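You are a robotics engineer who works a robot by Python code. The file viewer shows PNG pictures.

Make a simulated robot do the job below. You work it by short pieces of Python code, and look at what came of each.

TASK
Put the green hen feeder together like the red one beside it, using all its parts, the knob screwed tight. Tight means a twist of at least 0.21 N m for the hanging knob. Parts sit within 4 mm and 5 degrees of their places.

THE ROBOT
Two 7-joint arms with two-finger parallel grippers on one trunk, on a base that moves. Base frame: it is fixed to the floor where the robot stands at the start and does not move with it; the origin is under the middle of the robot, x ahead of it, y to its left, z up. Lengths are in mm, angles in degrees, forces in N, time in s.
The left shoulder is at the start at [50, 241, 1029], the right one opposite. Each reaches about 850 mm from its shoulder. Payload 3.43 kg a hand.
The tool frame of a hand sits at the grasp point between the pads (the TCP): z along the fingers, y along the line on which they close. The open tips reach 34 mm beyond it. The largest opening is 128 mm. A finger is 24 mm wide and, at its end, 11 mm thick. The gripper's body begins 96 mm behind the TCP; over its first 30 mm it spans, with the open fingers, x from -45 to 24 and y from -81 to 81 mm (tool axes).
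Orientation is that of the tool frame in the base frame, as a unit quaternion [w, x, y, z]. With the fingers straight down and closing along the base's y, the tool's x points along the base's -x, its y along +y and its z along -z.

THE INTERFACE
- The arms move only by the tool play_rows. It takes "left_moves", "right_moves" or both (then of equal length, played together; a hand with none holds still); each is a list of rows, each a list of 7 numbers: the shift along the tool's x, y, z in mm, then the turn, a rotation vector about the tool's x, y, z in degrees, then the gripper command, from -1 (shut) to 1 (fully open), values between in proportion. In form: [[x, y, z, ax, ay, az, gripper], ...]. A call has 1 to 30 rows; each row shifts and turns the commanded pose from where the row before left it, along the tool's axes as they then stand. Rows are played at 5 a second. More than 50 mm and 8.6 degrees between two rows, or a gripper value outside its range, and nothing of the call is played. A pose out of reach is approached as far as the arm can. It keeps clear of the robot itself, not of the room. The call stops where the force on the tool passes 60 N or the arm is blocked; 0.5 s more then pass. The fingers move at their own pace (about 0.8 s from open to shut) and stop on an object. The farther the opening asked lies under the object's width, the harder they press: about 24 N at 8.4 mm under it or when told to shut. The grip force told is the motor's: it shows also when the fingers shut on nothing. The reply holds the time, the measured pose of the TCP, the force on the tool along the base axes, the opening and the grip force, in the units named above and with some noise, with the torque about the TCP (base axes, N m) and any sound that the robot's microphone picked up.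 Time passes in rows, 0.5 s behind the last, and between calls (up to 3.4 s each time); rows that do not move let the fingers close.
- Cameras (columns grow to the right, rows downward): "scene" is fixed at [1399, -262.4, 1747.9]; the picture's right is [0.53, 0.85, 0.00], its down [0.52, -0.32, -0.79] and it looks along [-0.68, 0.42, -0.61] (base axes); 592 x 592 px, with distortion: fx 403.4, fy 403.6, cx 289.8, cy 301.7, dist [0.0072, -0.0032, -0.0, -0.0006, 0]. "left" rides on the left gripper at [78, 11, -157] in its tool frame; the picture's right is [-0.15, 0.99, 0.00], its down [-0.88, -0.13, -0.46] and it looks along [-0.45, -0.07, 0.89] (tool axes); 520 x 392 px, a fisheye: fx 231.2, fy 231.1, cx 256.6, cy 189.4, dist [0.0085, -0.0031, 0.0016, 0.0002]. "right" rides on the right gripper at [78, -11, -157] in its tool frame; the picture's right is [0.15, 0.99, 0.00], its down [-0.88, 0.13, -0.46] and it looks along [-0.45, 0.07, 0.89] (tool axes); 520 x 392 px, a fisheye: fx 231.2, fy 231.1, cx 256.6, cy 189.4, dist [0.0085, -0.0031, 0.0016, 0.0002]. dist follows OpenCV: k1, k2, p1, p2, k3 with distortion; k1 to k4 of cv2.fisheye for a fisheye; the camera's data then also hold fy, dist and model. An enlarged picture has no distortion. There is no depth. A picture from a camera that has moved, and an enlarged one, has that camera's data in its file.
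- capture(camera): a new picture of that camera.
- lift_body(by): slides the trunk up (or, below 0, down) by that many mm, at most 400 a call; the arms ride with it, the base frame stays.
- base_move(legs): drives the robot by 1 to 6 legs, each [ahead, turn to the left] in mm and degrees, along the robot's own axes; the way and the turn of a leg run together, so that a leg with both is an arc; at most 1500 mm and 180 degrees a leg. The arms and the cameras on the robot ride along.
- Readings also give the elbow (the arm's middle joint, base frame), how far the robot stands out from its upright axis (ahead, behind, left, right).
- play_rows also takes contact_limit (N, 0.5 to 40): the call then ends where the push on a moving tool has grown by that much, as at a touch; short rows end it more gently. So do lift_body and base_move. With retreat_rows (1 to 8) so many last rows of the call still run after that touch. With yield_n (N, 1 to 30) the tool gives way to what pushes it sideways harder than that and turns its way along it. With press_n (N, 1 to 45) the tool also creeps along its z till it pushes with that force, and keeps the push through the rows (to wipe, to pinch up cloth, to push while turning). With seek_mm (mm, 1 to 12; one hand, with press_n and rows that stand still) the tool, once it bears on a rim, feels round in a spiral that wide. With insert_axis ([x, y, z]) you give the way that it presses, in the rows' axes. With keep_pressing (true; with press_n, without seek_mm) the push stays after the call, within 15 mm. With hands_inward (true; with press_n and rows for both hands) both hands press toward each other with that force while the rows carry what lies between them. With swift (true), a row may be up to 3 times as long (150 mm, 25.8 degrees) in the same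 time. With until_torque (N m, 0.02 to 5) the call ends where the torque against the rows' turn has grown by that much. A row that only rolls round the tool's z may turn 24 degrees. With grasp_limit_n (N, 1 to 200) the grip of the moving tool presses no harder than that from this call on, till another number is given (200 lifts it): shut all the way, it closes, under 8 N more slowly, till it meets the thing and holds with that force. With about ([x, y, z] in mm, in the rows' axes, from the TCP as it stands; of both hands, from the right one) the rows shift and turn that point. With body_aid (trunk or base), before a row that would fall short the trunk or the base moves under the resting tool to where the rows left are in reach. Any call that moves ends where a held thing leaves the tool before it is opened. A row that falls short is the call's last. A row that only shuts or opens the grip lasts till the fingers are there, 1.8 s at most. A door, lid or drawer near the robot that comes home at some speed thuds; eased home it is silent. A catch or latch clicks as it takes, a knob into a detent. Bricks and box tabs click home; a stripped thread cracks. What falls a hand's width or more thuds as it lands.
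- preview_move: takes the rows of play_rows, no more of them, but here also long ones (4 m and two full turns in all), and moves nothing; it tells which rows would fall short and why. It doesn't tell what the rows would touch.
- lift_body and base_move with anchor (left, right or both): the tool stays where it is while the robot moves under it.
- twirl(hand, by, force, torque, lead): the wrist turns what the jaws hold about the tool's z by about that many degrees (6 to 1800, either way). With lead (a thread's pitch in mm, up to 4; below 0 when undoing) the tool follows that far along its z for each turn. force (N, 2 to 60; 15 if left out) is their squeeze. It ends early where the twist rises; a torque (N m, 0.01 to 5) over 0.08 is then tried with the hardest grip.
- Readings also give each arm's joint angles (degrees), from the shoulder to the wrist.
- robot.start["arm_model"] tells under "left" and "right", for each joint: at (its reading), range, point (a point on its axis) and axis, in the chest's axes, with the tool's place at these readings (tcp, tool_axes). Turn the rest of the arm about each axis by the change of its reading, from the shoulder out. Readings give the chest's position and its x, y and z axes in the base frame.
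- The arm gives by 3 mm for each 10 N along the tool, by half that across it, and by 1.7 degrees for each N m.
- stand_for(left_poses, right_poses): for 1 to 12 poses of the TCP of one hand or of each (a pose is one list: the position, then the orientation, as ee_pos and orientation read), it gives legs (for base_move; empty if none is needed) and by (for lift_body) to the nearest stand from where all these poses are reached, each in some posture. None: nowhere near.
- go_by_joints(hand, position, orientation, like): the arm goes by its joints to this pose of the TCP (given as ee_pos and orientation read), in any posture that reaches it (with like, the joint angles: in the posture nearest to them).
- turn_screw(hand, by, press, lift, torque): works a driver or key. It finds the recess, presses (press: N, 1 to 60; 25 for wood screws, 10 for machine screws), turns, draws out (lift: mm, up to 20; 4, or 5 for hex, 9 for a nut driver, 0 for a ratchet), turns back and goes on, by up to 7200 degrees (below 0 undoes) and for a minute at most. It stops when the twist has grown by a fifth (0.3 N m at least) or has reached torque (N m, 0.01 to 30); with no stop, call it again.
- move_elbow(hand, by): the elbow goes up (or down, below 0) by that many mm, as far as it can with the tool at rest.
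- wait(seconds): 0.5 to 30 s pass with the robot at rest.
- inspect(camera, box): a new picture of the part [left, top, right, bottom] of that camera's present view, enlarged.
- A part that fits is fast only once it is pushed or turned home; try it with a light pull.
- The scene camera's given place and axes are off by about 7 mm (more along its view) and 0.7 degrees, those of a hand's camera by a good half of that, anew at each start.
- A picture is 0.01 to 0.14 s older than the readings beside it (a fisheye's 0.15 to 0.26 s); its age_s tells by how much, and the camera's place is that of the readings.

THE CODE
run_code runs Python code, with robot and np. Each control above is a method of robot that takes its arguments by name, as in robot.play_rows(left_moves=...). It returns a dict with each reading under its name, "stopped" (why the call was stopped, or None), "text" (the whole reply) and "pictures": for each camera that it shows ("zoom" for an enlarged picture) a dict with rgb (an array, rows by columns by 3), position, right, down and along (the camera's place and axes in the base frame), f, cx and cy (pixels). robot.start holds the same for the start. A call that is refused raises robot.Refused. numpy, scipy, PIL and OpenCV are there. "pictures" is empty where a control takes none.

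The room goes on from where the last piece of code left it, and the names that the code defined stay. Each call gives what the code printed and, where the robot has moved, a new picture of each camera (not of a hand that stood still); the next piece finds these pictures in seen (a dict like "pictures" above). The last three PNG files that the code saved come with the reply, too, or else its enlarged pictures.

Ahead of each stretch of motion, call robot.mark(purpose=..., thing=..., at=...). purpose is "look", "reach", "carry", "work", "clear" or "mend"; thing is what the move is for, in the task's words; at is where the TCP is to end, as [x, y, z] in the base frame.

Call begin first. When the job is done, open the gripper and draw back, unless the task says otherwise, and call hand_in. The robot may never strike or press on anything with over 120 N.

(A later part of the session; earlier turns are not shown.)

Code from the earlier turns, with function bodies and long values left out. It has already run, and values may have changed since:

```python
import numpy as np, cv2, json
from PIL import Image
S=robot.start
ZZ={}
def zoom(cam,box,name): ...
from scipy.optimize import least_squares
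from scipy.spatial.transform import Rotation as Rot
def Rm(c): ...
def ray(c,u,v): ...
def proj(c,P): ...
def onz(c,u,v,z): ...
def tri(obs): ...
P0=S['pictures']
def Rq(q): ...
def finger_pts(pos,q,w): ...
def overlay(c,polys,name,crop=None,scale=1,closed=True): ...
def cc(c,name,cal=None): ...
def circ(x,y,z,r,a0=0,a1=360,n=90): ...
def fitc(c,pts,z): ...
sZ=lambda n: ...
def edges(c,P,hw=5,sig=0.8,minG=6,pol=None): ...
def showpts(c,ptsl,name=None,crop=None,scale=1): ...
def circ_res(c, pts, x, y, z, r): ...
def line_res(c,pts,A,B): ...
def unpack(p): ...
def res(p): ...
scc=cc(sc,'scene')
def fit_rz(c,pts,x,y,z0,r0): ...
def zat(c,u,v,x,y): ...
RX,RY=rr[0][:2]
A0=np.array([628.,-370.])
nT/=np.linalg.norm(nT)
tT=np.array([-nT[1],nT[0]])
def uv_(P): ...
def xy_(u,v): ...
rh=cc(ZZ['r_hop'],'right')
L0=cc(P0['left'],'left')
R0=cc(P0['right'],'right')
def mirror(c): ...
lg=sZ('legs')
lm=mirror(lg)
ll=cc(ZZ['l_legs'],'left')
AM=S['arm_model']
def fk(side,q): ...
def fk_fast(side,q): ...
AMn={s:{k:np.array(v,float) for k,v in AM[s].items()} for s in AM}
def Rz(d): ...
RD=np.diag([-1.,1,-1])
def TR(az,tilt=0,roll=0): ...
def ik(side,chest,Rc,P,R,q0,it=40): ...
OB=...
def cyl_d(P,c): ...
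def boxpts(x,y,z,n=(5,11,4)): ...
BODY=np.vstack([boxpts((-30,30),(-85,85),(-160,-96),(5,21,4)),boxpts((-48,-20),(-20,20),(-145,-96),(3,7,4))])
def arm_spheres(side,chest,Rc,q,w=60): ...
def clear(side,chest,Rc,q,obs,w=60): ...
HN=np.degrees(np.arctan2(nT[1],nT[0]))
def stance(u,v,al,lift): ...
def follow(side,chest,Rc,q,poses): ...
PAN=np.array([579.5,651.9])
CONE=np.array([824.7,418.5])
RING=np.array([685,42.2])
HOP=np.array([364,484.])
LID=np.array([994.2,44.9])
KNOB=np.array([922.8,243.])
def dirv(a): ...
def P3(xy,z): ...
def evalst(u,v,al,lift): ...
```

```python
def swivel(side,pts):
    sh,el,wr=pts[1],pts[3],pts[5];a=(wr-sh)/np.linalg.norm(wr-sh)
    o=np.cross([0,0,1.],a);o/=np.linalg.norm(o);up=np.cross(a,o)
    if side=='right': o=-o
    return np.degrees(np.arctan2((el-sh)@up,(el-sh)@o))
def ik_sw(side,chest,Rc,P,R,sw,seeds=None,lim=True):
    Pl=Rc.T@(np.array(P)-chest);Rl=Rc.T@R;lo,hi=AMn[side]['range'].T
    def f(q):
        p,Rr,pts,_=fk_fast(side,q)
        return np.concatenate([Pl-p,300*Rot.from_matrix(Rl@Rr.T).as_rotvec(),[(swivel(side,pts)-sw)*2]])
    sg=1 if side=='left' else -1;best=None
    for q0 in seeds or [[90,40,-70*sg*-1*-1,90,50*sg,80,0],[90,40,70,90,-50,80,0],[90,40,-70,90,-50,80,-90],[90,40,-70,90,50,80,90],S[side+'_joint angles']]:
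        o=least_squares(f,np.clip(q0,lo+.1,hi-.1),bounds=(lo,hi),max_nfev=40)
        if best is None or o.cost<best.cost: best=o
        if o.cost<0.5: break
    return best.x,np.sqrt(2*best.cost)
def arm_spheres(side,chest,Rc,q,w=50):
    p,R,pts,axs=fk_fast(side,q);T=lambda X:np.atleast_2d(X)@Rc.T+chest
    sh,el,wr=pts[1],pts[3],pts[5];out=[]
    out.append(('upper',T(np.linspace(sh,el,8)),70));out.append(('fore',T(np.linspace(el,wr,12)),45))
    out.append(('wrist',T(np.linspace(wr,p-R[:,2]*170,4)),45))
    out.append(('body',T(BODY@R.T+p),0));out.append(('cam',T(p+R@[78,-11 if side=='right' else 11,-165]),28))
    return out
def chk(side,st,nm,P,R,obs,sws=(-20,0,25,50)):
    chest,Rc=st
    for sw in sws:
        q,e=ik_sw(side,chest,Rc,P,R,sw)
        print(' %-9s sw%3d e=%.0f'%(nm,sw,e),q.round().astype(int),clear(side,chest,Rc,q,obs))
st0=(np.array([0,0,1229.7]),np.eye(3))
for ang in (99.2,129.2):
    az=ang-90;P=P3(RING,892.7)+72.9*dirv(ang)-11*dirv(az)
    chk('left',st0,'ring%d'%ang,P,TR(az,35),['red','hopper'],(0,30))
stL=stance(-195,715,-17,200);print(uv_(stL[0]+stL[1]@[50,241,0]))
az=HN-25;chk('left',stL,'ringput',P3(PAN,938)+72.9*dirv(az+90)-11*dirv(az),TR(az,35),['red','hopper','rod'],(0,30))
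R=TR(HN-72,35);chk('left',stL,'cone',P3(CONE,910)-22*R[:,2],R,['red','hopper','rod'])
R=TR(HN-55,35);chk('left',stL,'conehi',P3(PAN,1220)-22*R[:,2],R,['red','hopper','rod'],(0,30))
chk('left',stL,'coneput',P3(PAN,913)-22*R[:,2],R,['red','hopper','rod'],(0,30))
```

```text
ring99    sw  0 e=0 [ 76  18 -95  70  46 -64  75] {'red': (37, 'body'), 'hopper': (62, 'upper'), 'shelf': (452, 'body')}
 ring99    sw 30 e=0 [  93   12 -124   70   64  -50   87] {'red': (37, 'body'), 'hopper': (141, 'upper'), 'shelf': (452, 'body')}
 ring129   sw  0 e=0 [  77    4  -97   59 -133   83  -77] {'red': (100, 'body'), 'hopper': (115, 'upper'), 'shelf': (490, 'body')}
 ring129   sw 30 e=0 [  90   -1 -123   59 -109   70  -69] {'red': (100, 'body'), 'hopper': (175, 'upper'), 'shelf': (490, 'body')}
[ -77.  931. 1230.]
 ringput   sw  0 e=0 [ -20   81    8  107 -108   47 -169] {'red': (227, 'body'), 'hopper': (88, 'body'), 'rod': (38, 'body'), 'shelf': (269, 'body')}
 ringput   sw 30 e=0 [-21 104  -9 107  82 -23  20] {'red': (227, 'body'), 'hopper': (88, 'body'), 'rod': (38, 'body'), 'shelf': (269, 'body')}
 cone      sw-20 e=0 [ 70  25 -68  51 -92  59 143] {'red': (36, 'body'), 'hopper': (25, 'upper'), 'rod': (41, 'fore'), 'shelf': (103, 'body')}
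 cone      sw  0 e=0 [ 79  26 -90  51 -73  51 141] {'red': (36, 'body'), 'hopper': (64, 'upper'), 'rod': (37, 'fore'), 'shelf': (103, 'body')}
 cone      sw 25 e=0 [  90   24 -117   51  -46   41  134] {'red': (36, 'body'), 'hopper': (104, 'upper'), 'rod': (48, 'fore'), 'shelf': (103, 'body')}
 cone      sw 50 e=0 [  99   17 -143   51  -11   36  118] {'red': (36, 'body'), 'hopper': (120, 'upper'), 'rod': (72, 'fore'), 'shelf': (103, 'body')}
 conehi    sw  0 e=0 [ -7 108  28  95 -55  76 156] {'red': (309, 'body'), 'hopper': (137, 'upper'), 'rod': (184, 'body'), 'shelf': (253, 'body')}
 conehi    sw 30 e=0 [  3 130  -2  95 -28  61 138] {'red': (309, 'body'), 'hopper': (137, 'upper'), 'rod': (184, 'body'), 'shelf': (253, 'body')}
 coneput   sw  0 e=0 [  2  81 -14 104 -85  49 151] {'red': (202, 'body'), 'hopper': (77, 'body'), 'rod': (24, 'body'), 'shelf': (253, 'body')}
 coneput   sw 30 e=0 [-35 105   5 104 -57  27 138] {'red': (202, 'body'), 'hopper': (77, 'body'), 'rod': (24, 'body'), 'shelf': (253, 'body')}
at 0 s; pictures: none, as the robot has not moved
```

```python
ST=dict(S)
def upd(r):
    global ST
    ST={**ST,**{k:v for k,v in r.items() if k!='pictures'}};return r
def pose(side): return np.array(ST[side+'_ee_pos'],float),Rq(ST[side+'_orientation'])
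def chest(): return np.array(ST['chest position'],float),np.array(ST['chest axes'],float).T
def eul(R,az0=0):
    a,t,r=Rot.from_matrix(R@RD).as_euler('ZYX',degrees=True)   # R = Rz(a) Ry(t') Rx(r') RD
    a=az0+(a-az0+180)%360-180
    return np.array([a,-t,-r])
assert np.allclose(eul(TR(30,20,5)),[30,20,5])
GR={'left':1.0,'right':1.0}
def gw(w): return float(np.clip(w/64-1,-1,1))
def W(P,az,tilt=0,roll=0,g=None): return np.array([*P,az,tilt,roll,np.nan if g is None else g],float)
def cur(side,az0=0):
    P,R=pose(side);return np.array([*P,*eul(R,az0),GR[side]])
def dense(wps,blend):
    wps=[np.array(w,float) for w in wps]
    for i in range(1,len(wps)):
        if np.isnan(wps[i][6]): wps[i][6]=wps[i-1][6]
    if np.isscalar(blend): blend=[blend]*(len(wps)-2)
    out=[wps[0]]
    for i in range(1,len(wps)-1):
        a,b,c=wps[i-1],wps[i],wps[i+1];la=max(np.linalg.norm((b-a)[:3]),1e-6);lc=max(np.linalg.norm((c-b)[:3]),1e-6)
        fa=min(blend[i-1]/la,0.5 if i>1 else 0.95);fc=min(blend[i-1]/lc,0.5 if i<len(wps)-2 else 0.95)
        p0=b+(a-b)*fa;p2=b+(c-b)*fc
        out+=list(np.linspace(out[-1],p0,30)[1:])
        out+=[(1-t)**2*p0+2*t*(1-t)*b+t*t*p2 for t in np.linspace(0,1,30)[1:]]
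    out+=list(np.linspace(out[-1],wps[-1],30)[1:])
    return np.array(out)
def sample(D,vmax=42,wmax=7.5,n=None,ramp=2.5):
    d=np.diff(D,axis=0);c=np.maximum(np.linalg.norm(d[:,:3],axis=1)/vmax,np.linalg.norm(d[:,3:6],axis=1)/wmax)+1e-7
    s=np.concatenate([[0],np.cumsum(c)]);L=s[-1]
    if n is None: n=int(np.ceil(L+min(ramp,max(L,1))))
    k=np.arange(n)+.5;v=np.minimum(1,np.minimum(k,n-k)/ramp);t=np.cumsum(v)/v.sum()*L
    return np.stack([np.interp(t,s,D[:,j]) for j in range(7)],1)
def torows(side,X,start=None):
    P,R=start or pose(side);rows=[]
    for x in X:
        R2=TR(*x[3:6]);rows.append([*(R.T@(x[:3]-P)),*Rot.from_matrix(R.T@R2).as_rotvec(degrees=True),x[6]]);P,R=x[:3],R2
    return np.round(rows,3).tolist()
def plan(side,wps,blend=60,az0=None,**k):
    return sample(dense([cur(side,wps[0][3] if az0 is None else az0)]+list(wps),blend),**k)
def brief(r,sides=('left','right')):
    print('t',r['t'],'stopped',r['stopped'])
    for s in sides:
        P,R=pose(s);print(s,P,eul(R).round(1),'F',ST[s+'_contact_force'],'T',ST[s+'_torque'],'w',ST[s+'_grip_width'],ST[s+'_finger_force'],'q',ST[s+'_joint angles'],'el',ST[s+'_elbow'])
    print('chest',ST['chest position'],ST['robot x, y, heading'],ST['trunk travel left (down, up)'])
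    known=('t:','left_','right_','trunk tr','robot x','stands','chest')
    print('\n'.join(l for l in r['text'].split('\n') if not l.startswith(known)))
def play(left=None,right=None,**k):
    a={}
    if left is not None: a['left_moves']=torows('left',left)
    if right is not None: a['right_moves']=torows('right',right)
    r=upd(robot.play_rows(**a,**k))
    if left is not None: GR['left']=left[-1][6]
    if right is not None: GR['right']=right[-1][6]
    brief(r,[s for s,x in (('left',left),('right',right)) if x is not None]);return r
def preview(left=None,right=None):
    a={}
    if left is not None: a['left_moves']=torows('left',left)
    if right is not None: a['right_moves']=torows('right',right)
    r=robot.preview_move(**a);print(r['text']);return r
def quat(R): q=Rot.from_matrix(R).as_quat();return [float(q[3]),*map(float,q[:3])]
ang=114.2+15;az=ang-90;PR=P3(RING,892.7)+72.9*dirv(ang)-11*dirv(az)
X=plan('left',[W(PR+[0,0,90],az,35,g=gw(40)),W(PR,az,35)])
print(len(X));r=preview(left=X);print({k:v for k,v in r.items() if k!='text'})
```

```text
16
left hand would fall short: row 9, 10, 11, 12, 13 (row 9: joint 2 at its end (1 is at the shoulder); short by 6.0 mm and 1.0 degrees; another posture of the arm reaches the last pose; with body_aid the robot looks for a place from which the rows are in reach)
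{'stopped': None, 'left hand would fall short': 'row 9, 10, 11, 12, 13 (row 9: joint 2 at its end (1 is at the shoulder); short by 6.0 mm and 1.0 degrees; another posture of the arm reaches the last pose; with body_aid the robot looks for a place from which the rows are in reach)', 'pictures': {}}
at 0 s; pictures: scene
```

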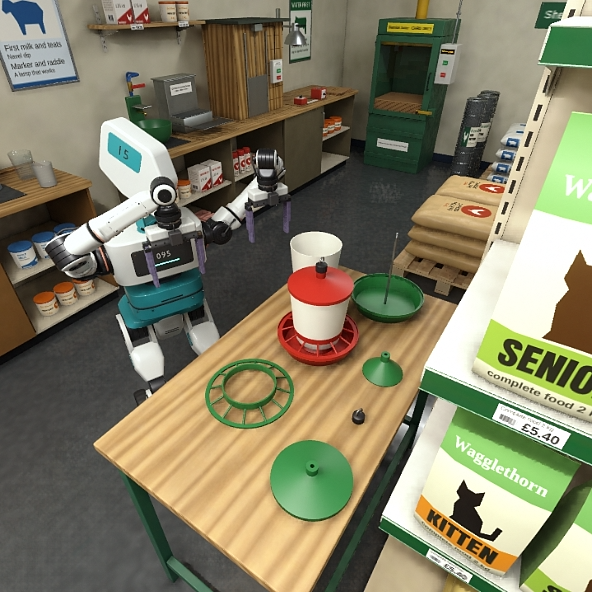

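```python
qL0=np.array(S['left_joint angles']);qR0=np.array(S['right_joint angles'])
def armarm(st,qL,qR):
    a=arm_spheres('left',*st,qL);b=arm_spheres('right',*st,qR)
    def fing(side,q):
        p,R,_,_=fk_fast(side,q);F=np.vstack([boxpts((-12,12),(s*64,s*80),(-96,34),(2,2,8)) for s in(-1,1)]);return ('fing',(F@R.T+p)@st[1].T+st[0],0)
    a.append(fing('left',qL));b.append(fing('right',qR));best=(1e9,)
    for n1,P1,r1 in a:
        for n2,P2,r2 in b:
            d=np.linalg.norm(P1[:,None]-P2[None],axis=2).min()-r1-r2
            if d<best[0]:best=(round(d),n1,n2)
    return best
for ang in (99.2,129.2):
    az=ang-90;PR=P3(RING,892.7)+72.9*dirv(ang)-11*dirv(az);R=TR(az,35)
    for seed in ([80,10,-100,60,-130,80,-75],[80,10,-100,60,50,-70,80]):
        q1,e=ik_sw('left',*st0,PR+[0,0,110]-30*dirv(az),R,10,seeds=[seed]);print(ang,q1.round(),round(e,1))
        for s in np.linspace(0,1,9):
            q=qL0+(q1-qL0)*s;p,Rr,pts,_=fk_fast('left',q)
            print('   ',(p+st0[0]).round(),eul(Rr).round(),'el',(pts[3]+st0[0]).round(),clear('left',*st0,q,['red','hopper']),armarm(st0,q,qR0))
```

```text
99.2 [  94.   22. -102.   85. -121.   71. -100.] 0.0
    [ 271.  347. 1308.] [-0. -0. -0.] el [  43.  492. 1412.] {'red': (363, 'body'), 'hopper': (282, 'upper'), 'shelf': (642, 'body')} (194, 'body', 'body')
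    [ 307.  410. 1264.] [17.  3. 11.] el [  31.  528. 1347.] {'red': (324, 'body'), 'hopper': (271, 'upper'), 'shelf': (599, 'body')} (263, 'fing', 'fing')
    [ 350.  443. 1198.] [29.  1. 20.] el [  45.  548. 1279.] {'red': (257, 'body'), 'hopper': (210, 'body'), 'shelf': (548, 'body')} (289, 'upper', 'fing')
    [ 403.  435. 1123.] [36. -4. 24.] el [  83.  550. 1220.] {'red': (169, 'body'), 'hopper': (125, 'body'), 'shelf': (500, 'body')} (289, 'upper', 'fing')
    [ 460.  387. 1057.] [37. -6. 24.] el [ 139.  534. 1178.] {'red': (75, 'body'), 'hopper': (58, 'body'), 'shelf': (465, 'body')} (289, 'upper', 'fing')
    [ 512.  314. 1010.] [35. -3. 21.] el [ 203.  502. 1161.] {'red': (-3, 'body'), 'hopper': (29, 'body'), 'shelf': (449, 'body')} (261, 'cam', 'fing')
    [556. 234. 986.] [30.  5. 16.] el [ 265.  457. 1169.] {'red': (-25, 'body'), 'hopper': (50, 'upper'), 'shelf': (453, 'body')} (205, 'cam', 'fing')
    [595. 164. 983.] [22. 18. 10.] el [ 314.  401. 1199.] {'red': (-11, 'body'), 'hopper': (80, 'upper'), 'shelf': (467, 'body')} (138, 'fore', 'fing')
    [ 633.  108. 1003.] [ 9. 35. -0.] el [ 344.  339. 1246.] {'red': (44, 'body'), 'hopper': (134, 'upper'), 'shelf': (481, 'body')} (86, 'fore', 'fing')
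99.2 [  94.   22. -102.   85.   59.  -71.   80.] 0.0
    [ 271.  347. 1308.] [-0. -0. -0.] el [  43.  492. 1412.] {'red': (363, 'body'), 'hopper': (282, 'upper'), 'shelf': (642, 'body')} (194, 'body', 'body')
    [ 327.  307. 1314.] [ 31. -10.  38.] el [  31.  528. 1347.] {'red': (327, 'body'), 'hopper': (271, 'upper'), 'shelf': (609, 'wrist')} (164, 'fing', 'fing')
    [ 398.  300. 1364.] [ 41. -52.  68.] el [  45.  548. 1279.] {'red': (286, 'body'), 'hopper': (242, 'upper'), 'shelf': (519, 'body')} (184, 'fing', 'fing')
    [ 486.  330. 1396.] [ -93.  -72. -144.] el [  83.  550. 1220.] {'red': (214, 'body'), 'hopper': (189, 'upper'), 'shelf': (444, 'body')} (190, 'fing', 'body')
    [ 590.  345. 1368.] [-118.  -20. -116.] el [ 139.  534. 1178.] {'red': (101, 'body'), 'hopper': (119, 'upper'), 'shelf': (391, 'body')} (289, 'upper', 'fing')
    [ 683.  295. 1283.] [-122.   31. -105.] el [ 203.  502. 1161.] {'red': (6, 'body'), 'hopper': (62, 'upper'), 'shelf': (368, 'body')} (277, 'body', 'fing')
    [ 722.  195. 1172.] [-88.  68. -64.] el [ 265.  457. 1169.] {'red': (3, 'cam'), 'hopper': (50, 'upper'), 'shelf': (357, 'body')} (205, 'body', 'fing')
    [ 694.  113. 1066.] [-12.  54.   6.] el [ 314.  401. 1199.] {'red': (5, 'body'), 'hopper': (80, 'upper'), 'shelf': (403, 'body')} (138, 'fore', 'fing')
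    [ 633.  108. 1003.] [ 9. 35. -0.] el [ 344.  339. 1246.] {'red': (44, 'body'), 'hopper': (134, 'upper'), 'shelf': (481, 'body')} (86, 'fore', 'fing')
129.2 [  93.    5. -101.   71. -118.   91.  -73.] 0.0
    [ 271.  347. 1308.] [-0. -0. -0.] el [  43.  492. 1412.] {'red': (363, 'body'), 'hopper': (282, 'upper'), 'shelf': (642, 'body')} (194, 'body', 'body')
    [ 303.  415. 1262.] [21.  0. 13.] el [  35.  532. 1337.] {'red': (322, 'body'), 'hopper': (267, 'upper'), 'shelf': (597, 'body')} (269, 'fing', 'fing')
    [ 344.  446. 1186.] [35. -8. 21.] el [  57.  550. 1259.] {'red': (243, 'body'), 'hopper': (191, 'body'), 'shelf': (539, 'body')} (289, 'upper', 'fing')
    [ 395.  425. 1102.] [ 43. -17.  22.] el [ 105.  545. 1193.] {'red': (138, 'body'), 'hopper': (99, 'body'), 'shelf': (477, 'body')} (289, 'upper', 'fing')
    [ 447.  361. 1030.] [ 47. -22.  17.] el [ 171.  516. 1150.] {'red': (26, 'body'), 'hopper': (32, 'body'), 'shelf': (438, 'body')} (289, 'upper', 'fing')
    [491. 274. 983.] [ 49. -20.   9.] el [ 242.  467. 1137.] {'red': (-31, 'body'), 'hopper': (23, 'upper'), 'shelf': (432, 'body')} (228, 'cam', 'fing')
    [526. 190. 960.] [47. -8.  3.] el [ 304.  403. 1152.] {'red': (-5, 'body'), 'hopper': (34, 'upper'), 'shelf': (457, 'body')} (170, 'cam', 'fing')
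    [562. 124. 963.] [43. 10. -1.] el [ 346.  328. 1190.] {'red': (69, 'body'), 'hopper': (86, 'upper'), 'shelf': (491, 'body')} (113, 'fore', 'fing')
    [ 607.   73. 1003.] [39. 35.  0.] el [ 360.  249. 1240.] {'red': (126, 'body'), 'hopper': (169, 'upper'), 'shelf': (519, 'body')} (46, 'fore', 'fing')
129.2 [  93.    5. -101.   71.   62.  -91.  107.] 0.0
    [ 271.  347. 1308.] [-0. -0. -0.] el [  43.  492. 1412.] {'red': (363, 'body'), 'hopper': (282, 'upper'), 'shelf': (642, 'body')} (194, 'body', 'body')
    [ 341.  309. 1323.] [ 34. -13.  43.] el [  35.  532. 1337.] {'red': (325, 'body'), 'hopper': (267, 'upper'), 'shelf': (596, 'body')} (171, 'fing', 'fing')
    [ 427.  323. 1382.] [ 37. -62.  79.] el [  57.  550. 1259.] {'red': (279, 'body'), 'hopper': (227, 'upper'), 'shelf': (489, 'body')} (193, 'fing', 'fing')
    [ 533.  375. 1398.] [-102.  -55. -130.] el [ 105.  545. 1193.] {'red': (194, 'body'), 'hopper': (156, 'upper'), 'shelf': (399, 'body')} (252, 'fing', 'body')
    [ 653.  382. 1333.] [-116.    5. -113.] el [ 171.  516. 1150.] {'red': (62, 'body'), 'hopper': (75, 'upper'), 'shelf': (358, 'cam')} (289, 'upper', 'fing')
    [ 741.  296. 1217.] [-111.   58.  -97.] el [ 242.  467. 1137.] {'red': (-5, 'body'), 'hopper': (23, 'upper'), 'shelf': (316, 'body')} (275, 'body', 'fing')
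    [ 750.  163. 1100.] [-5. 67. 10.] el [ 304.  403. 1152.] {'red': (-12, 'cam'), 'hopper': (34, 'upper'), 'shelf': (348, 'body')} (192, 'fore', 'fing')
    [ 688.   75. 1017.] [19. 38. 17.] el [ 346.  328. 1190.] {'red': (55, 'body'), 'hopper': (86, 'upper'), 'shelf': (446, 'body')} (113, 'fore', 'fing')
    [ 607.   73. 1003.] [39. 35.  0.] el [ 360.  249. 1240.] {'red': (126, 'body'), 'hopper': (169, 'upper'), 'shelf': (519, 'body')} (46, 'fore', 'fing')
at 0 s; pictures: none, as the robot has not moved
```

```python
def simj(side,st,q0,q1,obs,qo=None,n=7):
    for s in np.linspace(0,1,n):
        q=q0+(q1-q0)*s;p,Rr,pts,_=fk_fast(side,q)
        print('   ',(st[1]@p+st[0]).round(),eul(st[1]@Rr).round(),'el',(st[1]@pts[3]+st[0]).round(),clear(side,*st,q,obs),'' if qo is None else (armarm(st,q,qo) if side=='left' else armarm(st,qo,q)))
for P,az,tl in [((450,270,1290),20,25),((480,250,1260),25,30)]:
  for sw in (20,40):
    q1,e=ik_sw('left',*st0,P,TR(az,tl),sw,seeds=[[100,50,-90,110,-90,90,-100]]);print(P,sw,q1.round(),round(e,1))
    simj('left',st0,qL0,q1,['red','hopper'],qR0)
```

```text
(450, 270, 1290) 20 [ 153.   46. -118.  103.  -69.   93. -112.] 0.0
    [ 271.  347. 1308.] [-0. -0. -0.] el [  43.  492. 1412.] {'red': (363, 'body'), 'hopper': (282, 'upper'), 'shelf': (642, 'body')} (194, 'body', 'body')
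    [ 276.  401. 1279.] [15.  4. 15.] el [   7.  530. 1336.] {'red': (354, 'body'), 'hopper': (274, 'upper'), 'shelf': (630, 'body')} (258, 'fing', 'fing')
    [ 310.  401. 1240.] [21.  2. 28.] el [  30.  549. 1266.] {'red': (309, 'body'), 'hopper': (237, 'body'), 'shelf': (598, 'body')} (253, 'fing', 'fing')
    [ 360.  355. 1222.] [18.  0. 33.] el [  93.  549. 1238.] {'red': (249, 'body'), 'hopper': (194, 'upper'), 'shelf': (563, 'fore')} (207, 'fing', 'fing')
    [ 402.  291. 1228.] [14.  3. 28.] el [ 158.  530. 1266.] {'red': (219, 'body'), 'hopper': (178, 'upper'), 'shelf': (552, 'body')} (147, 'fing', 'fing')
    [ 430.  252. 1247.] [14. 11. 15.] el [ 188.  496. 1340.] {'red': (228, 'body'), 'hopper': (221, 'upper'), 'shelf': (561, 'body')} (117, 'body', 'fing')
    [ 450.  270. 1290.] [20. 25.  0.] el [ 161.  452. 1429.] {'red': (274, 'body'), 'hopper': (271, 'upper'), 'shelf': (569, 'body')} (86, 'body', 'body')
(450, 270, 1290) 40 [ 169.   36. -142.  103.  -56.   79. -120.] 0.0
    [ 271.  347. 1308.] [-0. -0. -0.] el [  43.  492. 1412.] {'red': (363, 'body'), 'hopper': (282, 'upper'), 'shelf': (642, 'body')} (194, 'body', 'body')
    [ 281.  392. 1273.] [14.  3. 20.] el [   8.  533. 1327.] {'red': (346, 'body'), 'hopper': (272, 'upper'), 'shelf': (626, 'body')} (248, 'fing', 'fing')
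    [ 324.  370. 1236.] [16.  1. 36.] el [  44.  551. 1254.] {'red': (283, 'body'), 'hopper': (216, 'body'), 'shelf': (584, 'fore')} (221, 'fing', 'fing')
    [ 374.  296. 1227.] [ 9. -0. 40.] el [ 120.  543. 1239.] {'red': (212, 'body'), 'hopper': (178, 'upper'), 'shelf': (546, 'fore')} (148, 'fing', 'fing')
    [ 403.  219. 1231.] [ 4.  2. 32.] el [ 183.  514. 1295.] {'red': (193, 'body'), 'hopper': (190, 'upper'), 'shelf': (554, 'fore')} (75, 'fing', 'fing')
    [ 427.  199. 1239.] [ 7.  9. 15.] el [ 186.  469. 1391.] {'red': (219, 'body'), 'hopper': (252, 'upper'), 'shelf': (574, 'body')} (68, 'fing', 'fing')
    [ 450.  270. 1290.] [20. 25. -0.] el [ 115.  413. 1480.] {'red': (274, 'body'), 'hopper': (284, 'upper'), 'shelf': (569, 'body')} (86, 'body', 'body')
(480, 250, 1260) 20 [ 143.   43. -112.  105.  -80.   92. -100.] 0.0
    [ 271.  347. 1308.] [-0. -0. -0.] el [  43.  492. 1412.] {'red': (363, 'body'), 'hopper': (282, 'upper'), 'shelf': (642, 'body')} (194, 'body', 'body')
    [ 281.  403. 1274.] [17.  4. 14.] el [  11.  530. 1336.] {'red': (347, 'body'), 'hopper': (273, 'upper'), 'shelf': (626, 'body')} (260, 'fing', 'fing')
    [ 318.  406. 1228.] [25.  1. 25.] el [  35.  549. 1265.] {'red': (296, 'body'), 'hopper': (230, 'body'), 'shelf': (592, 'body')} (260, 'fing', 'fing')
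    [ 372.  360. 1203.] [24. -1. 29.] el [  99.  548. 1233.] {'red': (233, 'body'), 'hopper': (187, 'upper'), 'shelf': (557, 'body')} (220, 'fing', 'fing')
    [ 419.  292. 1203.] [22.  2. 24.] el [ 169.  527. 1255.] {'red': (195, 'body'), 'hopper': (162, 'upper'), 'shelf': (545, 'body')} (167, 'fing', 'fing')
    [ 453.  245. 1219.] [22. 12. 13.] el [ 210.  489. 1325.] {'red': (201, 'body'), 'hopper': (205, 'upper'), 'shelf': (551, 'body')} (108, 'body', 'body')
    [ 480.  250. 1260.] [25. 30.  0.] el [ 199.  440. 1415.] {'red': (244, 'body'), 'hopper': (260, 'upper'), 'shelf': (561, 'body')} (64, 'body', 'body')
(480, 250, 1260) 40 [ 160.   35. -135.  105.  -68.   77. -105.] 0.0
    [ 271.  347. 1308.] [-0. -0. -0.] el [  43.  492. 1412.] {'red': (363, 'body'), 'hopper': (282, 'upper'), 'shelf': (642, 'body')} (194, 'body', 'body')
    [ 286.  395. 1269.] [17.  3. 19.] el [  11.  533. 1327.] {'red': (340, 'body'), 'hopper': (271, 'upper'), 'shelf': (622, 'body')} (250, 'fing', 'fing')
    [ 333.  376. 1225.] [21. -0. 33.] el [  47.  551. 1253.] {'red': (275, 'body'), 'hopper': (211, 'body'), 'shelf': (582, 'fore')} (228, 'fing', 'fing')
    [ 387.  301. 1209.] [17. -3. 37.] el [ 124.  543. 1234.] {'red': (204, 'body'), 'hopper': (172, 'upper'), 'shelf': (546, 'wrist')} (159, 'fing', 'fing')
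    [ 422.  219. 1208.] [13.  1. 29.] el [ 192.  512. 1283.] {'red': (178, 'body'), 'hopper': (178, 'upper'), 'shelf': (554, 'fore')} (97, 'fing', 'fing')
    [ 449.  191. 1213.] [15. 11. 14.] el [ 208.  465. 1377.] {'red': (203, 'body'), 'hopper': (239, 'upper'), 'shelf': (570, 'body')} (62, 'body', 'fing')
    [ 480.  250. 1260.] [25. 30. -0.] el [ 154.  406. 1472.] {'red': (244, 'body'), 'hopper': (282, 'upper'), 'shelf': (561, 'body')} (64, 'body', 'body')
at 0 s; pictures: none, as the robot has not moved
```

```python
ang=129.2;azR=ang-90;PR=P3(RING,892.7)+72.9*dirv(ang)-11*dirv(azR)
robot.mark(purpose='reach',thing='green grille ring',at=PR.round().tolist())
r=upd(robot.lift_body(by=200));brief(r);print(r['stands out'])
X=plan('left',[W(PR+[-110,40,250],azR,30,g=0),W(PR+[0,0,90],azR,35,g=gw(40)),W(PR,azR,35)])
print(len(X));r=preview(left=X)
```

```text
t 3.0 stopped None
left [ 271.7  347.3 1306.6] [-0.1 -0.1  0. ] F [0.3, -0.1, 0.7] T [-0.01, -0.04, -0.02] w 128.1 0.0 q [7.4, 124.0, 34.2, 105.9, -41.4, 113.2, -144.8] el [42.2, 493.7, 1410.0]
right [ 373.1  -14.2 1311.6] [ 0. -0. -0.] F [0.9, 0.0, 0.3] T [-0.02, 0.0, -0.02] w 128.1 0.0 q [125.1, 9.0, -75.4, 75.0, -58.4, 115.5, -102.0] el [301.7, -273.2, 1407.5]
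chest [-1.0, 0.1, 1226.3] [1.5, 1.3, -0.2] [-400.0, 1.0]

[417.0, 280.0, 566.0, 337.0]
18
left hand would fall short: row 9, 10, 11, 12, 13, 14, 15, 17 (row 9: joint 1, 2 at its end (1 is at the shoulder); short by 18.0 mm and 2.0 degrees; another posture of the arm reaches the last pose; with body_aid the robot looks for a place from which the rows are in reach)
at 3 s; pictures: scene, right, left
```

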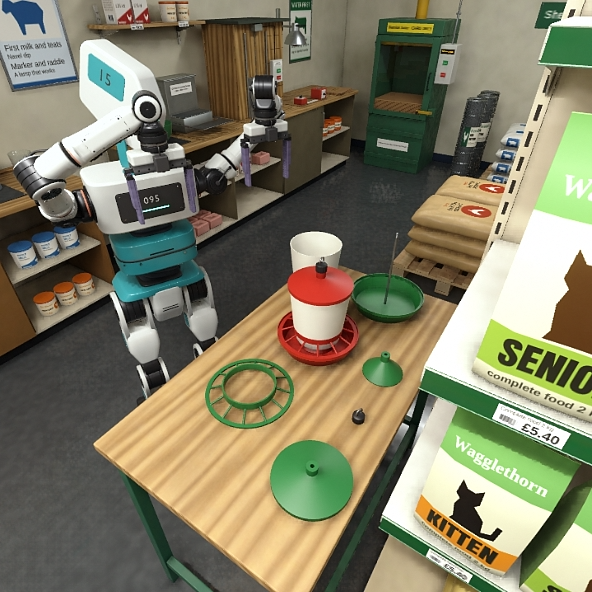

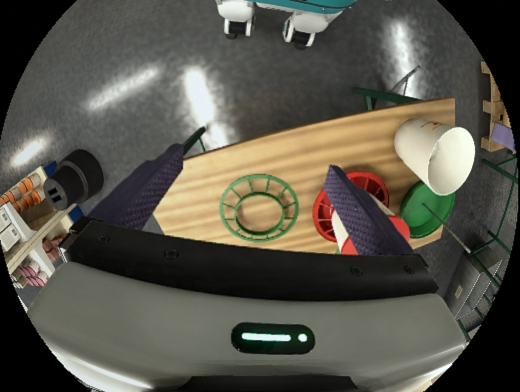

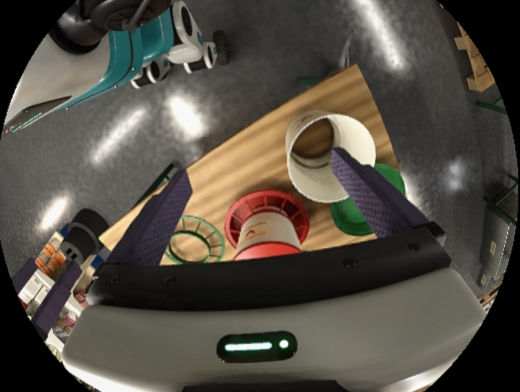

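```python
P1=dict(seen)
for i in range(4):
    r=robot.capture(camera='left');print([ (k,r[k]) for k in r if k in('t','left_ee_pos','left_orientation','chest position')], r['pictures']['left']['position'], r['pictures']['left']['along'])
zoom('right',[210,160,310,255],'r1_ring');zoom('left',[275,100,385,210],'l1_hop');zoom('left',[215,180,320,265],'l1_red');zoom('left',[160,205,235,275],'l1_ring')
zoom('scene',[125,125,225,225],'s1_rh');zoom('scene',[220,110,320,210],'s1_lh');zoom('scene',[100,230,240,370],'s1_legs')
def mosaic(keys,name,sz=560):
    ims=[cv2.resize(ZZ[k]['rgb'] if isinstance(k,str) else k,(sz,sz),interpolation=cv2.INTER_AREA) if (ZZ[k]['rgb'] if isinstance(k,str) else k).shape[0]!=sz else (ZZ[k]['rgb'] if isinstance(k,str) else k) for k in keys]
    Image.fromarray(np.vstack([np.hstack(ims[:2]),np.hstack(ims[2:])]) if len(ims)==4 else np.hstack(ims)).save(name)
ringm=[circ(*RING,853,125.3),circ(*RING,884,76.3)]
a=overlay(cc(ZZ['r1_ring'],'right'),ringm,None);b=overlay(cc(ZZ['l1_ring'],'left'),ringm,None)
c_=overlay(cc(ZZ['l1_hop'],'left'),[circ(*HOP,1049,92),circ(*HOP,847,68)],None);d=overlay(cc(ZZ['l1_red'],'left'),[circ(RX,RY,899.3,129.8),circ(RX,RY,1079.6,96.7)],None)
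mosaic([a,b,c_,d],'o1.png',520)
Image.fromarray(ZZ['s1_legs']['rgb']).save('o2.png')
fr1=finger_pts(ST['right_ee_pos'],ST['right_orientation'],130.8); fl1=finger_pts(ST['left_ee_pos'],ST['left_orientation'],130.8)
mosaic([overlay(sZ('s1_rh'),[fr1[:4],fr1[4:]],None),overlay(sZ('s1_lh'),[fl1[:4],fl1[4:]],None)],'o3.png',592)
```

```text
[] [ 194.   358.7 1463.7] [ 0.4484 -0.0669 -0.8913]
[] [ 194.   358.7 1463.7] [ 0.4484 -0.0669 -0.8913]
[] [ 194.   358.7 1463.7] [ 0.4484 -0.0669 -0.8913]
[] [ 194.   358.7 1463.7] [ 0.4484 -0.0669 -0.8913]
r1_ring 1151.0 241.5 163.8 (520, 520, 3)
l1_hop 902.3 -72.2 421.3 (520, 520, 3)
l1_red 1082.7 204.2 94.2 (520, 520, 3)
l1_ring 1396.0 650.8 -75.8 (520, 520, 3)
s1_rh 2391.7 975.1 1045.6 (592, 592, 3)
s1_lh 2387.8 412.9 1133.1 (592, 592, 3)
s1_legs 1707.4 802.0 303.2 (592, 592, 3)
at 3 s; pictures: o1.png, o2.png, o3.png
```

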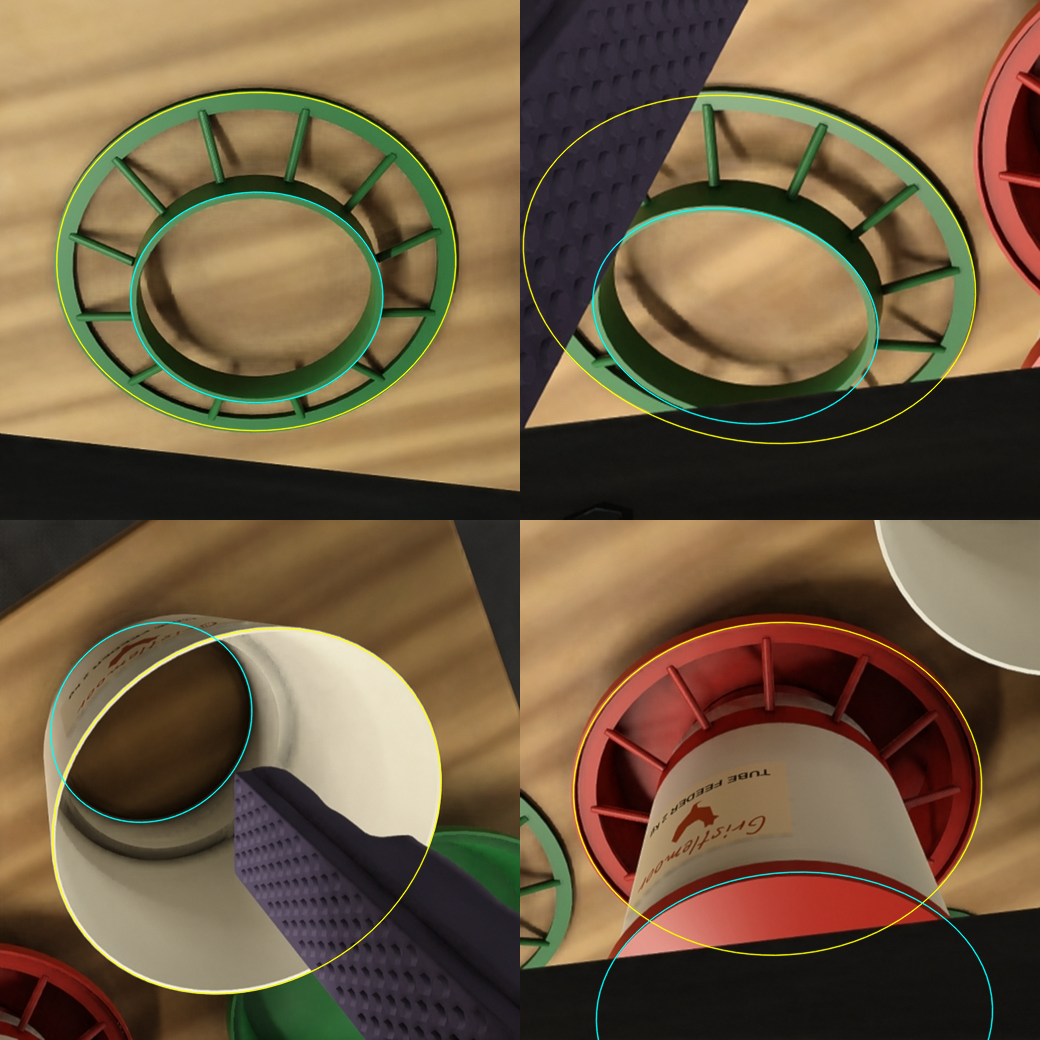

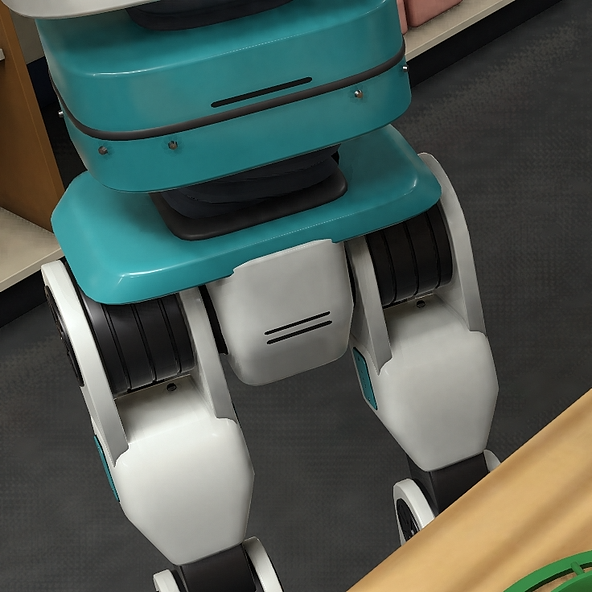

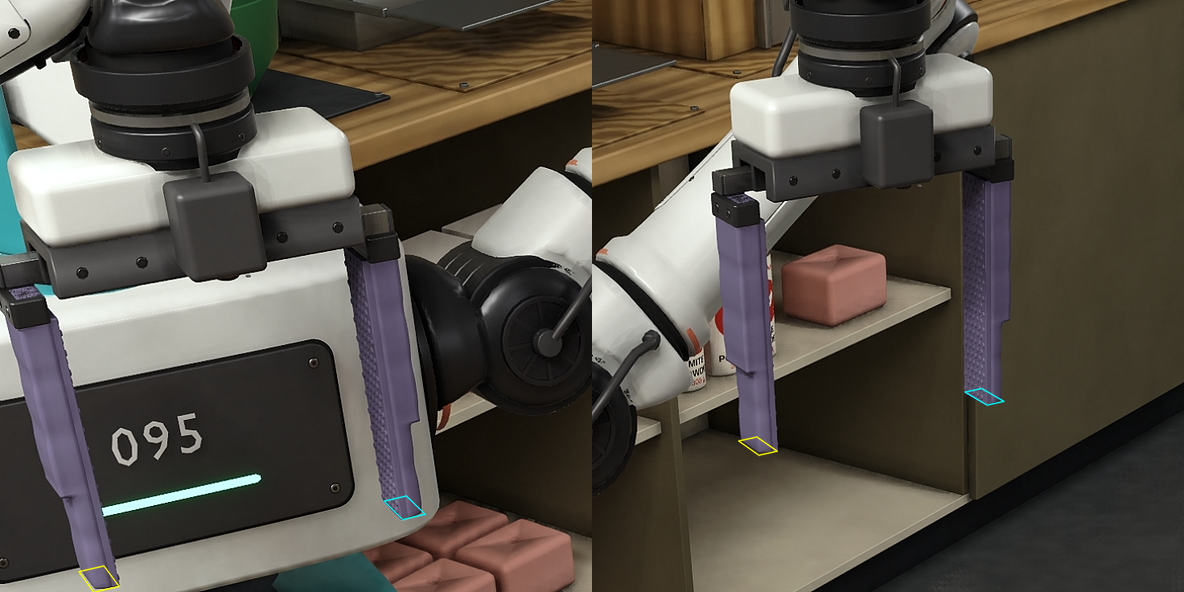

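```python
st=chest();Pm=np.array([450,270,1235.]);Rm_=TR(22,25)
q1,e=ik_sw('left',*st,Pm,Rm_,10,seeds=[[130,50,-100,110,-90,90,-100]]);print(q1.round(),e)
simj('left',st,np.array(ST['left_joint angles']),q1,['red','hopper'],np.array(ST['right_joint angles']))
r=upd(robot.go_by_joints(hand='left',position=Pm.tolist(),orientation=quat(Rm_),like=q1.tolist()));brief(r)
XL=plan('left',[W(PR+[-50,20,200],azR,35,g=0),W(PR+[0,0,70],azR,35,g=gw(42))],n=14)
XR=plan('right',[W([340,-430,1290],-25,12)],n=14)
r=preview(left=XL,right=XR)
print(np.abs(np.array(torows('left',XL))).max(0),np.abs(np.array(torows('right',XR))).max(0))
```

```text
[ 138.   52. -105.  111.  -80.   97. -103.] 5.420418618078971e-13
    [ 270.  347. 1306.] [0. 0. 0.] el [  42.  492. 1410.] {'red': (362, 'body'), 'hopper': (281, 'upper'), 'shelf': (643, 'body')} (195, 'body', 'body')
    [ 274.  403. 1273.] [16.  4. 12.] el [   8.  527. 1340.] {'red': (349, 'body'), 'hopper': (274, 'upper'), 'shelf': (632, 'body')} (263, 'fing', 'fing')
    [ 302.  412. 1229.] [24.  2. 21.] el [  23.  547. 1273.] {'red': (307, 'body'), 'hopper': (239, 'body'), 'shelf': (605, 'body')} (269, 'fing', 'fing')
    [ 348.  378. 1199.] [25.  0. 25.] el [  76.  551. 1235.] {'red': (248, 'body'), 'hopper': (200, 'body'), 'shelf': (575, 'body')} (240, 'fing', 'fing')
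    [ 392.  322. 1193.] [22.  3. 22.] el [ 140.  538. 1244.] {'red': (211, 'body'), 'hopper': (169, 'upper'), 'shelf': (558, 'body')} (192, 'fing', 'fing')
    [ 425.  277. 1205.] [21. 11. 13.] el [ 187.  511. 1297.] {'red': (205, 'body'), 'hopper': (190, 'upper'), 'shelf': (560, 'body')} (136, 'body', 'fing')
    [ 450.  270. 1235.] [22. 25.  0.] el [ 192.  473. 1376.] {'red': (231, 'body'), 'hopper': (241, 'upper'), 'shelf': (570, 'body')} (90, 'body', 'fing')
t 7.7 stopped None
left [ 450.4  269.  1235.1] [21.9 24.7 -0. ] F [0.1, -0.1, 0.2] T [0.0, 0.0, -0.01] w 128.1 0.0 q [134.4, 52.5, -100.9, 111.0, -80.8, 98.7, -102.9] el [198.4, 474.6, 1370.6]
right [ 373.3  -13.9 1311.7] [ 0. -0. -0.] F [0.2, 0.3, 0.7] T [-0.01, -0.01, -0.03] w 128.1 0.1 q [124.9, 9.1, -75.4, 75.4, -58.5, 115.2, -101.8] el [299.7, -274.3, 1410.9]
chest [-0.1, -0.0, 1229.9] [1.5, 1.3, -0.2] [-400.0, 1.0]

right hand would fall short: row 13, 14 (row 13: joint 1, 6 at its end (1 is at the shoulder); short by 14.0 mm and 1.0 degrees; another posture of the arm reaches the last pose; with body_aid the robot looks for a place from which the rows are in reach)
[12.561 27.055 28.689  1.215  1.374  2.063  0.973] [ 9.758 35.983  3.645  0.398  1.034  2.155  1.   ]
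at 8 s; pictures: scene, left
```

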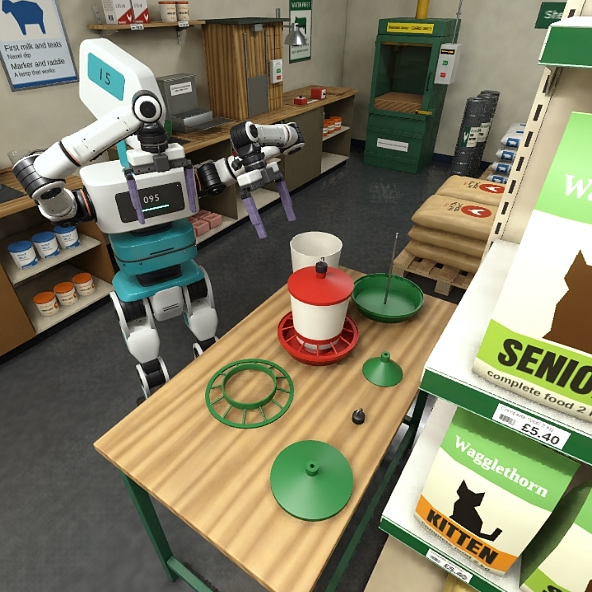

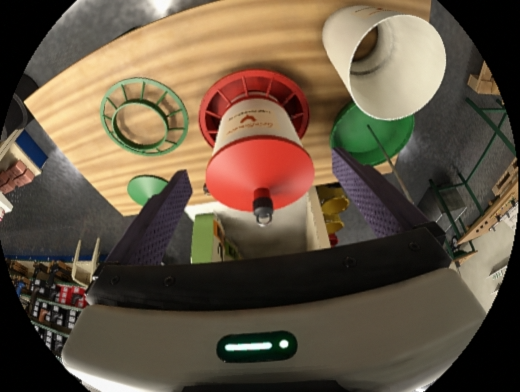

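```python
P2=dict(seen)
zoom('left',[325,95,435,205],'l2_pan');zoom('left',[120,160,230,225],'l2_lid')
rodm=[np.array([[*PAN,850],[*PAN,1137.6]]),circ(*PAN,899.3,129.5)]
mosaic([overlay(cc(ZZ['l2_pan'],'left'),rodm,None),overlay(cc(ZZ['l2_lid'],'left'),[circ(*LID,859,96),circ(*LID,900.5,14),circ(*KNOB,847,16),circ(*KNOB,867,16)],None)],'o1.png',520)
def simrows(side,X,obs,st=None,q=None,sw=None,every=2):
    st=st or chest();q=np.array(ST[side+'_joint angles'] if q is None else q,float);Q=[]
    for i,x in enumerate(X):
        if sw is None: q,e=ik(side,*st,x[:3],TR(*x[3:6]),q)
        else: q,e=ik_sw(side,*st,x[:3],TR(*x[3:6]),sw,seeds=[q])
        Q.append(q)
        if i%every==every-1 or i==len(X)-1:
            pts=fk_fast(side,q)[2];print(i,x[:3].round(),'e%.0f'%e,q.round().astype(int),'sw%.0f'%swivel(side,pts),clear(side,*st,q,obs))
    return Q
XL=plan('left',[W(PR+[-60,20,210],azR,35,g=0),W(PR+[0,0,70],azR,35,g=gw(42))],n=15)
XR=plan('right',[W([390,-490,1225],-25,25)],n=15)
r=preview(left=XL,right=XR)
QL=simrows('left',XL,['red','hopper']);QR=simrows('right',XR,['red'])
print([armarm(chest(),a,b)[0] for a,b in zip(QL,QR)])
```

```text
l2_pan 703.3 -214.6 424.4 (520, 520, 3)
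l2_lid 930.2 627.4 245.3 (520, 520, 3)
every row is in reach
1 [ 463.  253. 1221.] e0 [ 132   49 -102  111  -83   96  -98] sw11 {'red': (218, 'body'), 'hopper': (237, 'upper'), 'shelf': (567, 'body')}
3 [ 494.  212. 1187.] e0 [ 128   39 -105  108  -88   92  -88] sw17 {'red': (193, 'body'), 'hopper': (236, 'upper'), 'shelf': (560, 'body')}
5 [ 525.  172. 1153.] e0 [ 123   29 -108  102  -93   90  -79] sw23 {'red': (173, 'body'), 'hopper': (235, 'upper'), 'shelf': (551, 'body')}
7 [ 556.  133. 1117.] e0 [ 117   18 -110   93  -97   88  -72] sw26 {'red': (149, 'body'), 'hopper': (233, 'upper'), 'shelf': (542, 'body')}
9 [ 584.  108. 1069.] e0 [ 111   11 -113   83 -100   85  -70] sw28 {'red': (123, 'body'), 'hopper': (224, 'upper'), 'shelf': (525, 'body')}
11 [ 609.   99. 1013.] e0 [ 104    6 -116   75 -104   81  -70] sw28 {'red': (101, 'body'), 'hopper': (208, 'upper'), 'shelf': (507, 'body')}
13 [628.  93. 968.] e0 [  98    2 -118   66 -106   77  -72] sw28 {'red': (100, 'body'), 'hopper': (194, 'upper'), 'shelf': (492, 'body')}
14 [630.  92. 963.] e0 [  97    2 -118   65 -106   76  -72] sw28 {'red': (100, 'body'), 'hopper': (193, 'upper'), 'shelf': (490, 'body')}
1 [ 374.  -44. 1306.] e0 [ 124   15  -75   82  -59  115 -100] sw6 {'red': (398, 'body'), 'shelf': (710, 'body')}
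3 [ 377. -120. 1292.] e0 [123  29 -75  95 -61 115 -99] sw1 {'red': (433, 'body'), 'shelf': (740, 'body')}
5 [ 380. -195. 1279.] e0 [ 123   42  -76  104  -64  115 -102] sw-3 {'red': (478, 'body'), 'shelf': (771, 'body')}
7 [ 382. -271. 1265.] e0 [ 124   56  -79  110  -69  115 -108] sw-9 {'red': (529, 'body'), 'shelf': (801, 'body')}
9 [ 385. -346. 1251.] e0 [ 125   68  -80  112  -77  115 -116] sw-15 {'red': (581, 'body'), 'shelf': (830, 'body')}
11 [ 388. -422. 1237.] e0 [ 118   78  -75  112  -86  115 -126] sw-23 {'red': (634, 'body'), 'shelf': (860, 'body')}
13 [ 390. -482. 1226.] e0 [  92   84  -49  110  -95  114 -135] sw-29 {'red': (645, 'upper'), 'shelf': (883, 'body')}
14 [ 390. -490. 1225.] e0 [  87   84  -44  109  -96  114 -136] sw-29 {'red': (645, 'upper'), 'shelf': (885, 'body')}
[93, 103, 121, 139, 157, 175, 189, 207, 229, 256, 290, 326, 342, 342, 342]
at 8 s; pictures: scene, l2_pan.png, l2_lid.png, o1.png
```

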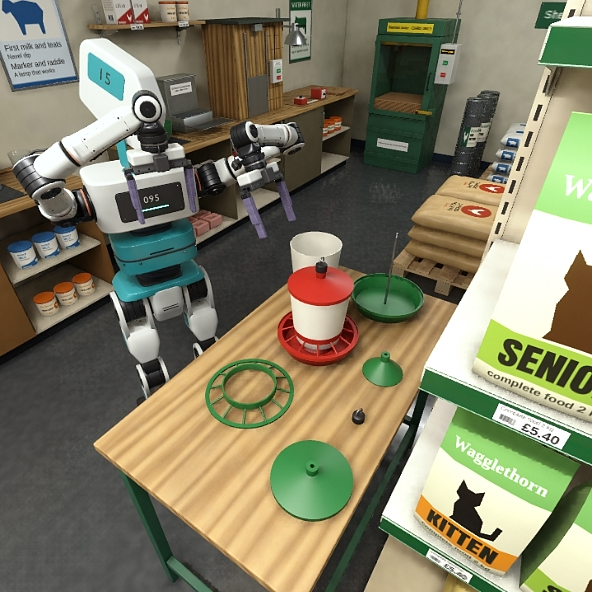

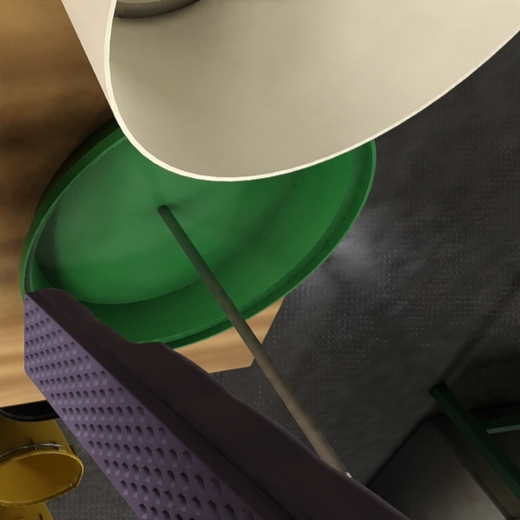

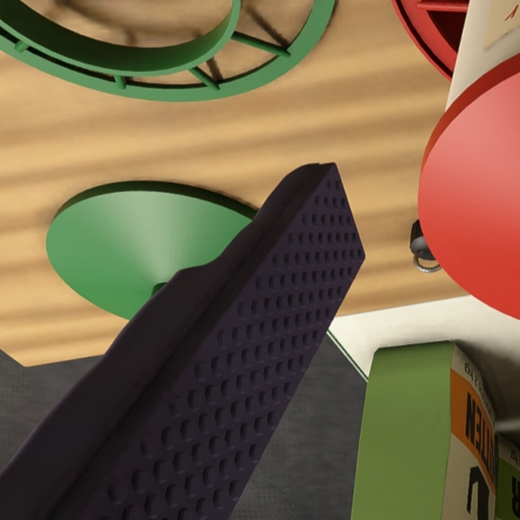

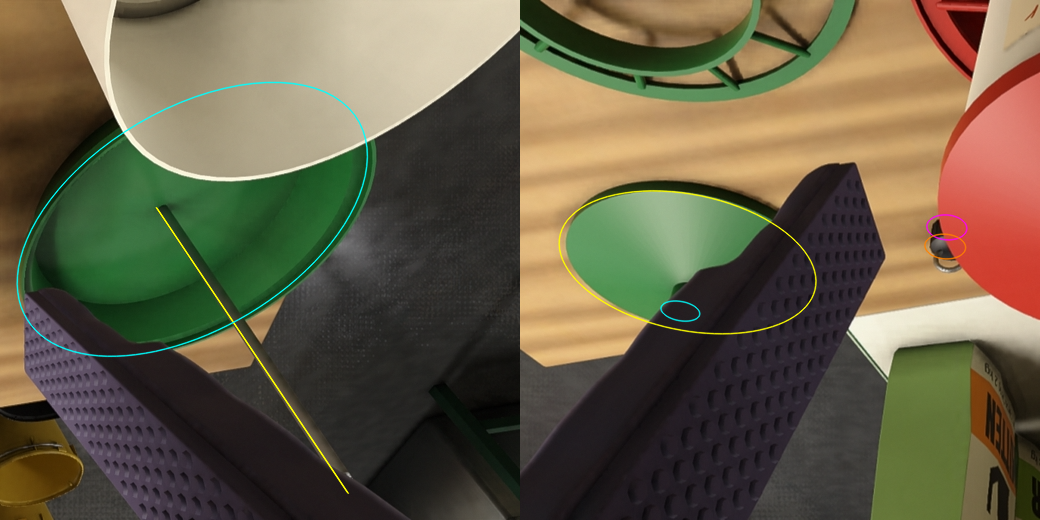

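```python
r=play(left=XL,right=XR)
zoom('left',[150,110,370,270],'l3')
def tool_polys(side,w=None,P=None,R=None):
    p,Rr=pose(side);P=p if P is None else P;R=Rr if R is None else R;w=(ST[side+'_grip_width']+2.6) if w is None else w
    f=finger_pts(P,quat(R),w);return [f[:4],f[4:]]
ringm=[circ(*RING,853,125.3),circ(*RING,884,76.3)]
overlay(cc(ZZ['l3'],'left'),ringm+tool_polys('left')+tool_polys('left',P=PR),'o1.png',scale=2)
zoom('scene',[195,290,315,430],'s3')
overlay(sZ('s3'),ringm+tool_polys('left')+tool_polys('left',P=PR),'o2.png',scale=1.5)
```

```text
t 11.2 stopped None
left [631.7  90.8 961.8] [39.6 35.3  0.3] F [0.1, -0.4, -0.2] T [0.02, -0.01, 0.0] w 42.2 0.1 q [97.2, 1.8, -118.2, 65.0, -106.7, 76.1, -71.6] el [359.9, 232.1, 1260.9]
right [ 390.9 -486.8 1223.4] [-25.   25.1   0. ] F [-0.9, 0.2, 0.0] T [-0.01, 0.01, -0.02] w 128.1 0.1 q [137.9, 85.5, -98.5, 109.8, -92.4, 108.8, -135.0] el [84.1, -547.1, 1258.7]
chest [-0.2, -0.0, 1229.9] [1.5, 1.3, -0.2] [-400.0, 1.0]
left joints allow a turn about the tool's z of: [100.0, -260.0]
right joints allow a turn about the tool's z of: [300.0, -30.0]
l3 483.0 250.4 258.3 (520, 520, 3)
s3 1707.4 443.0 49.3 (592, 592, 3)
at 11 s; pictures: scene, right, left, o1.png, s3.png, o2.png
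```

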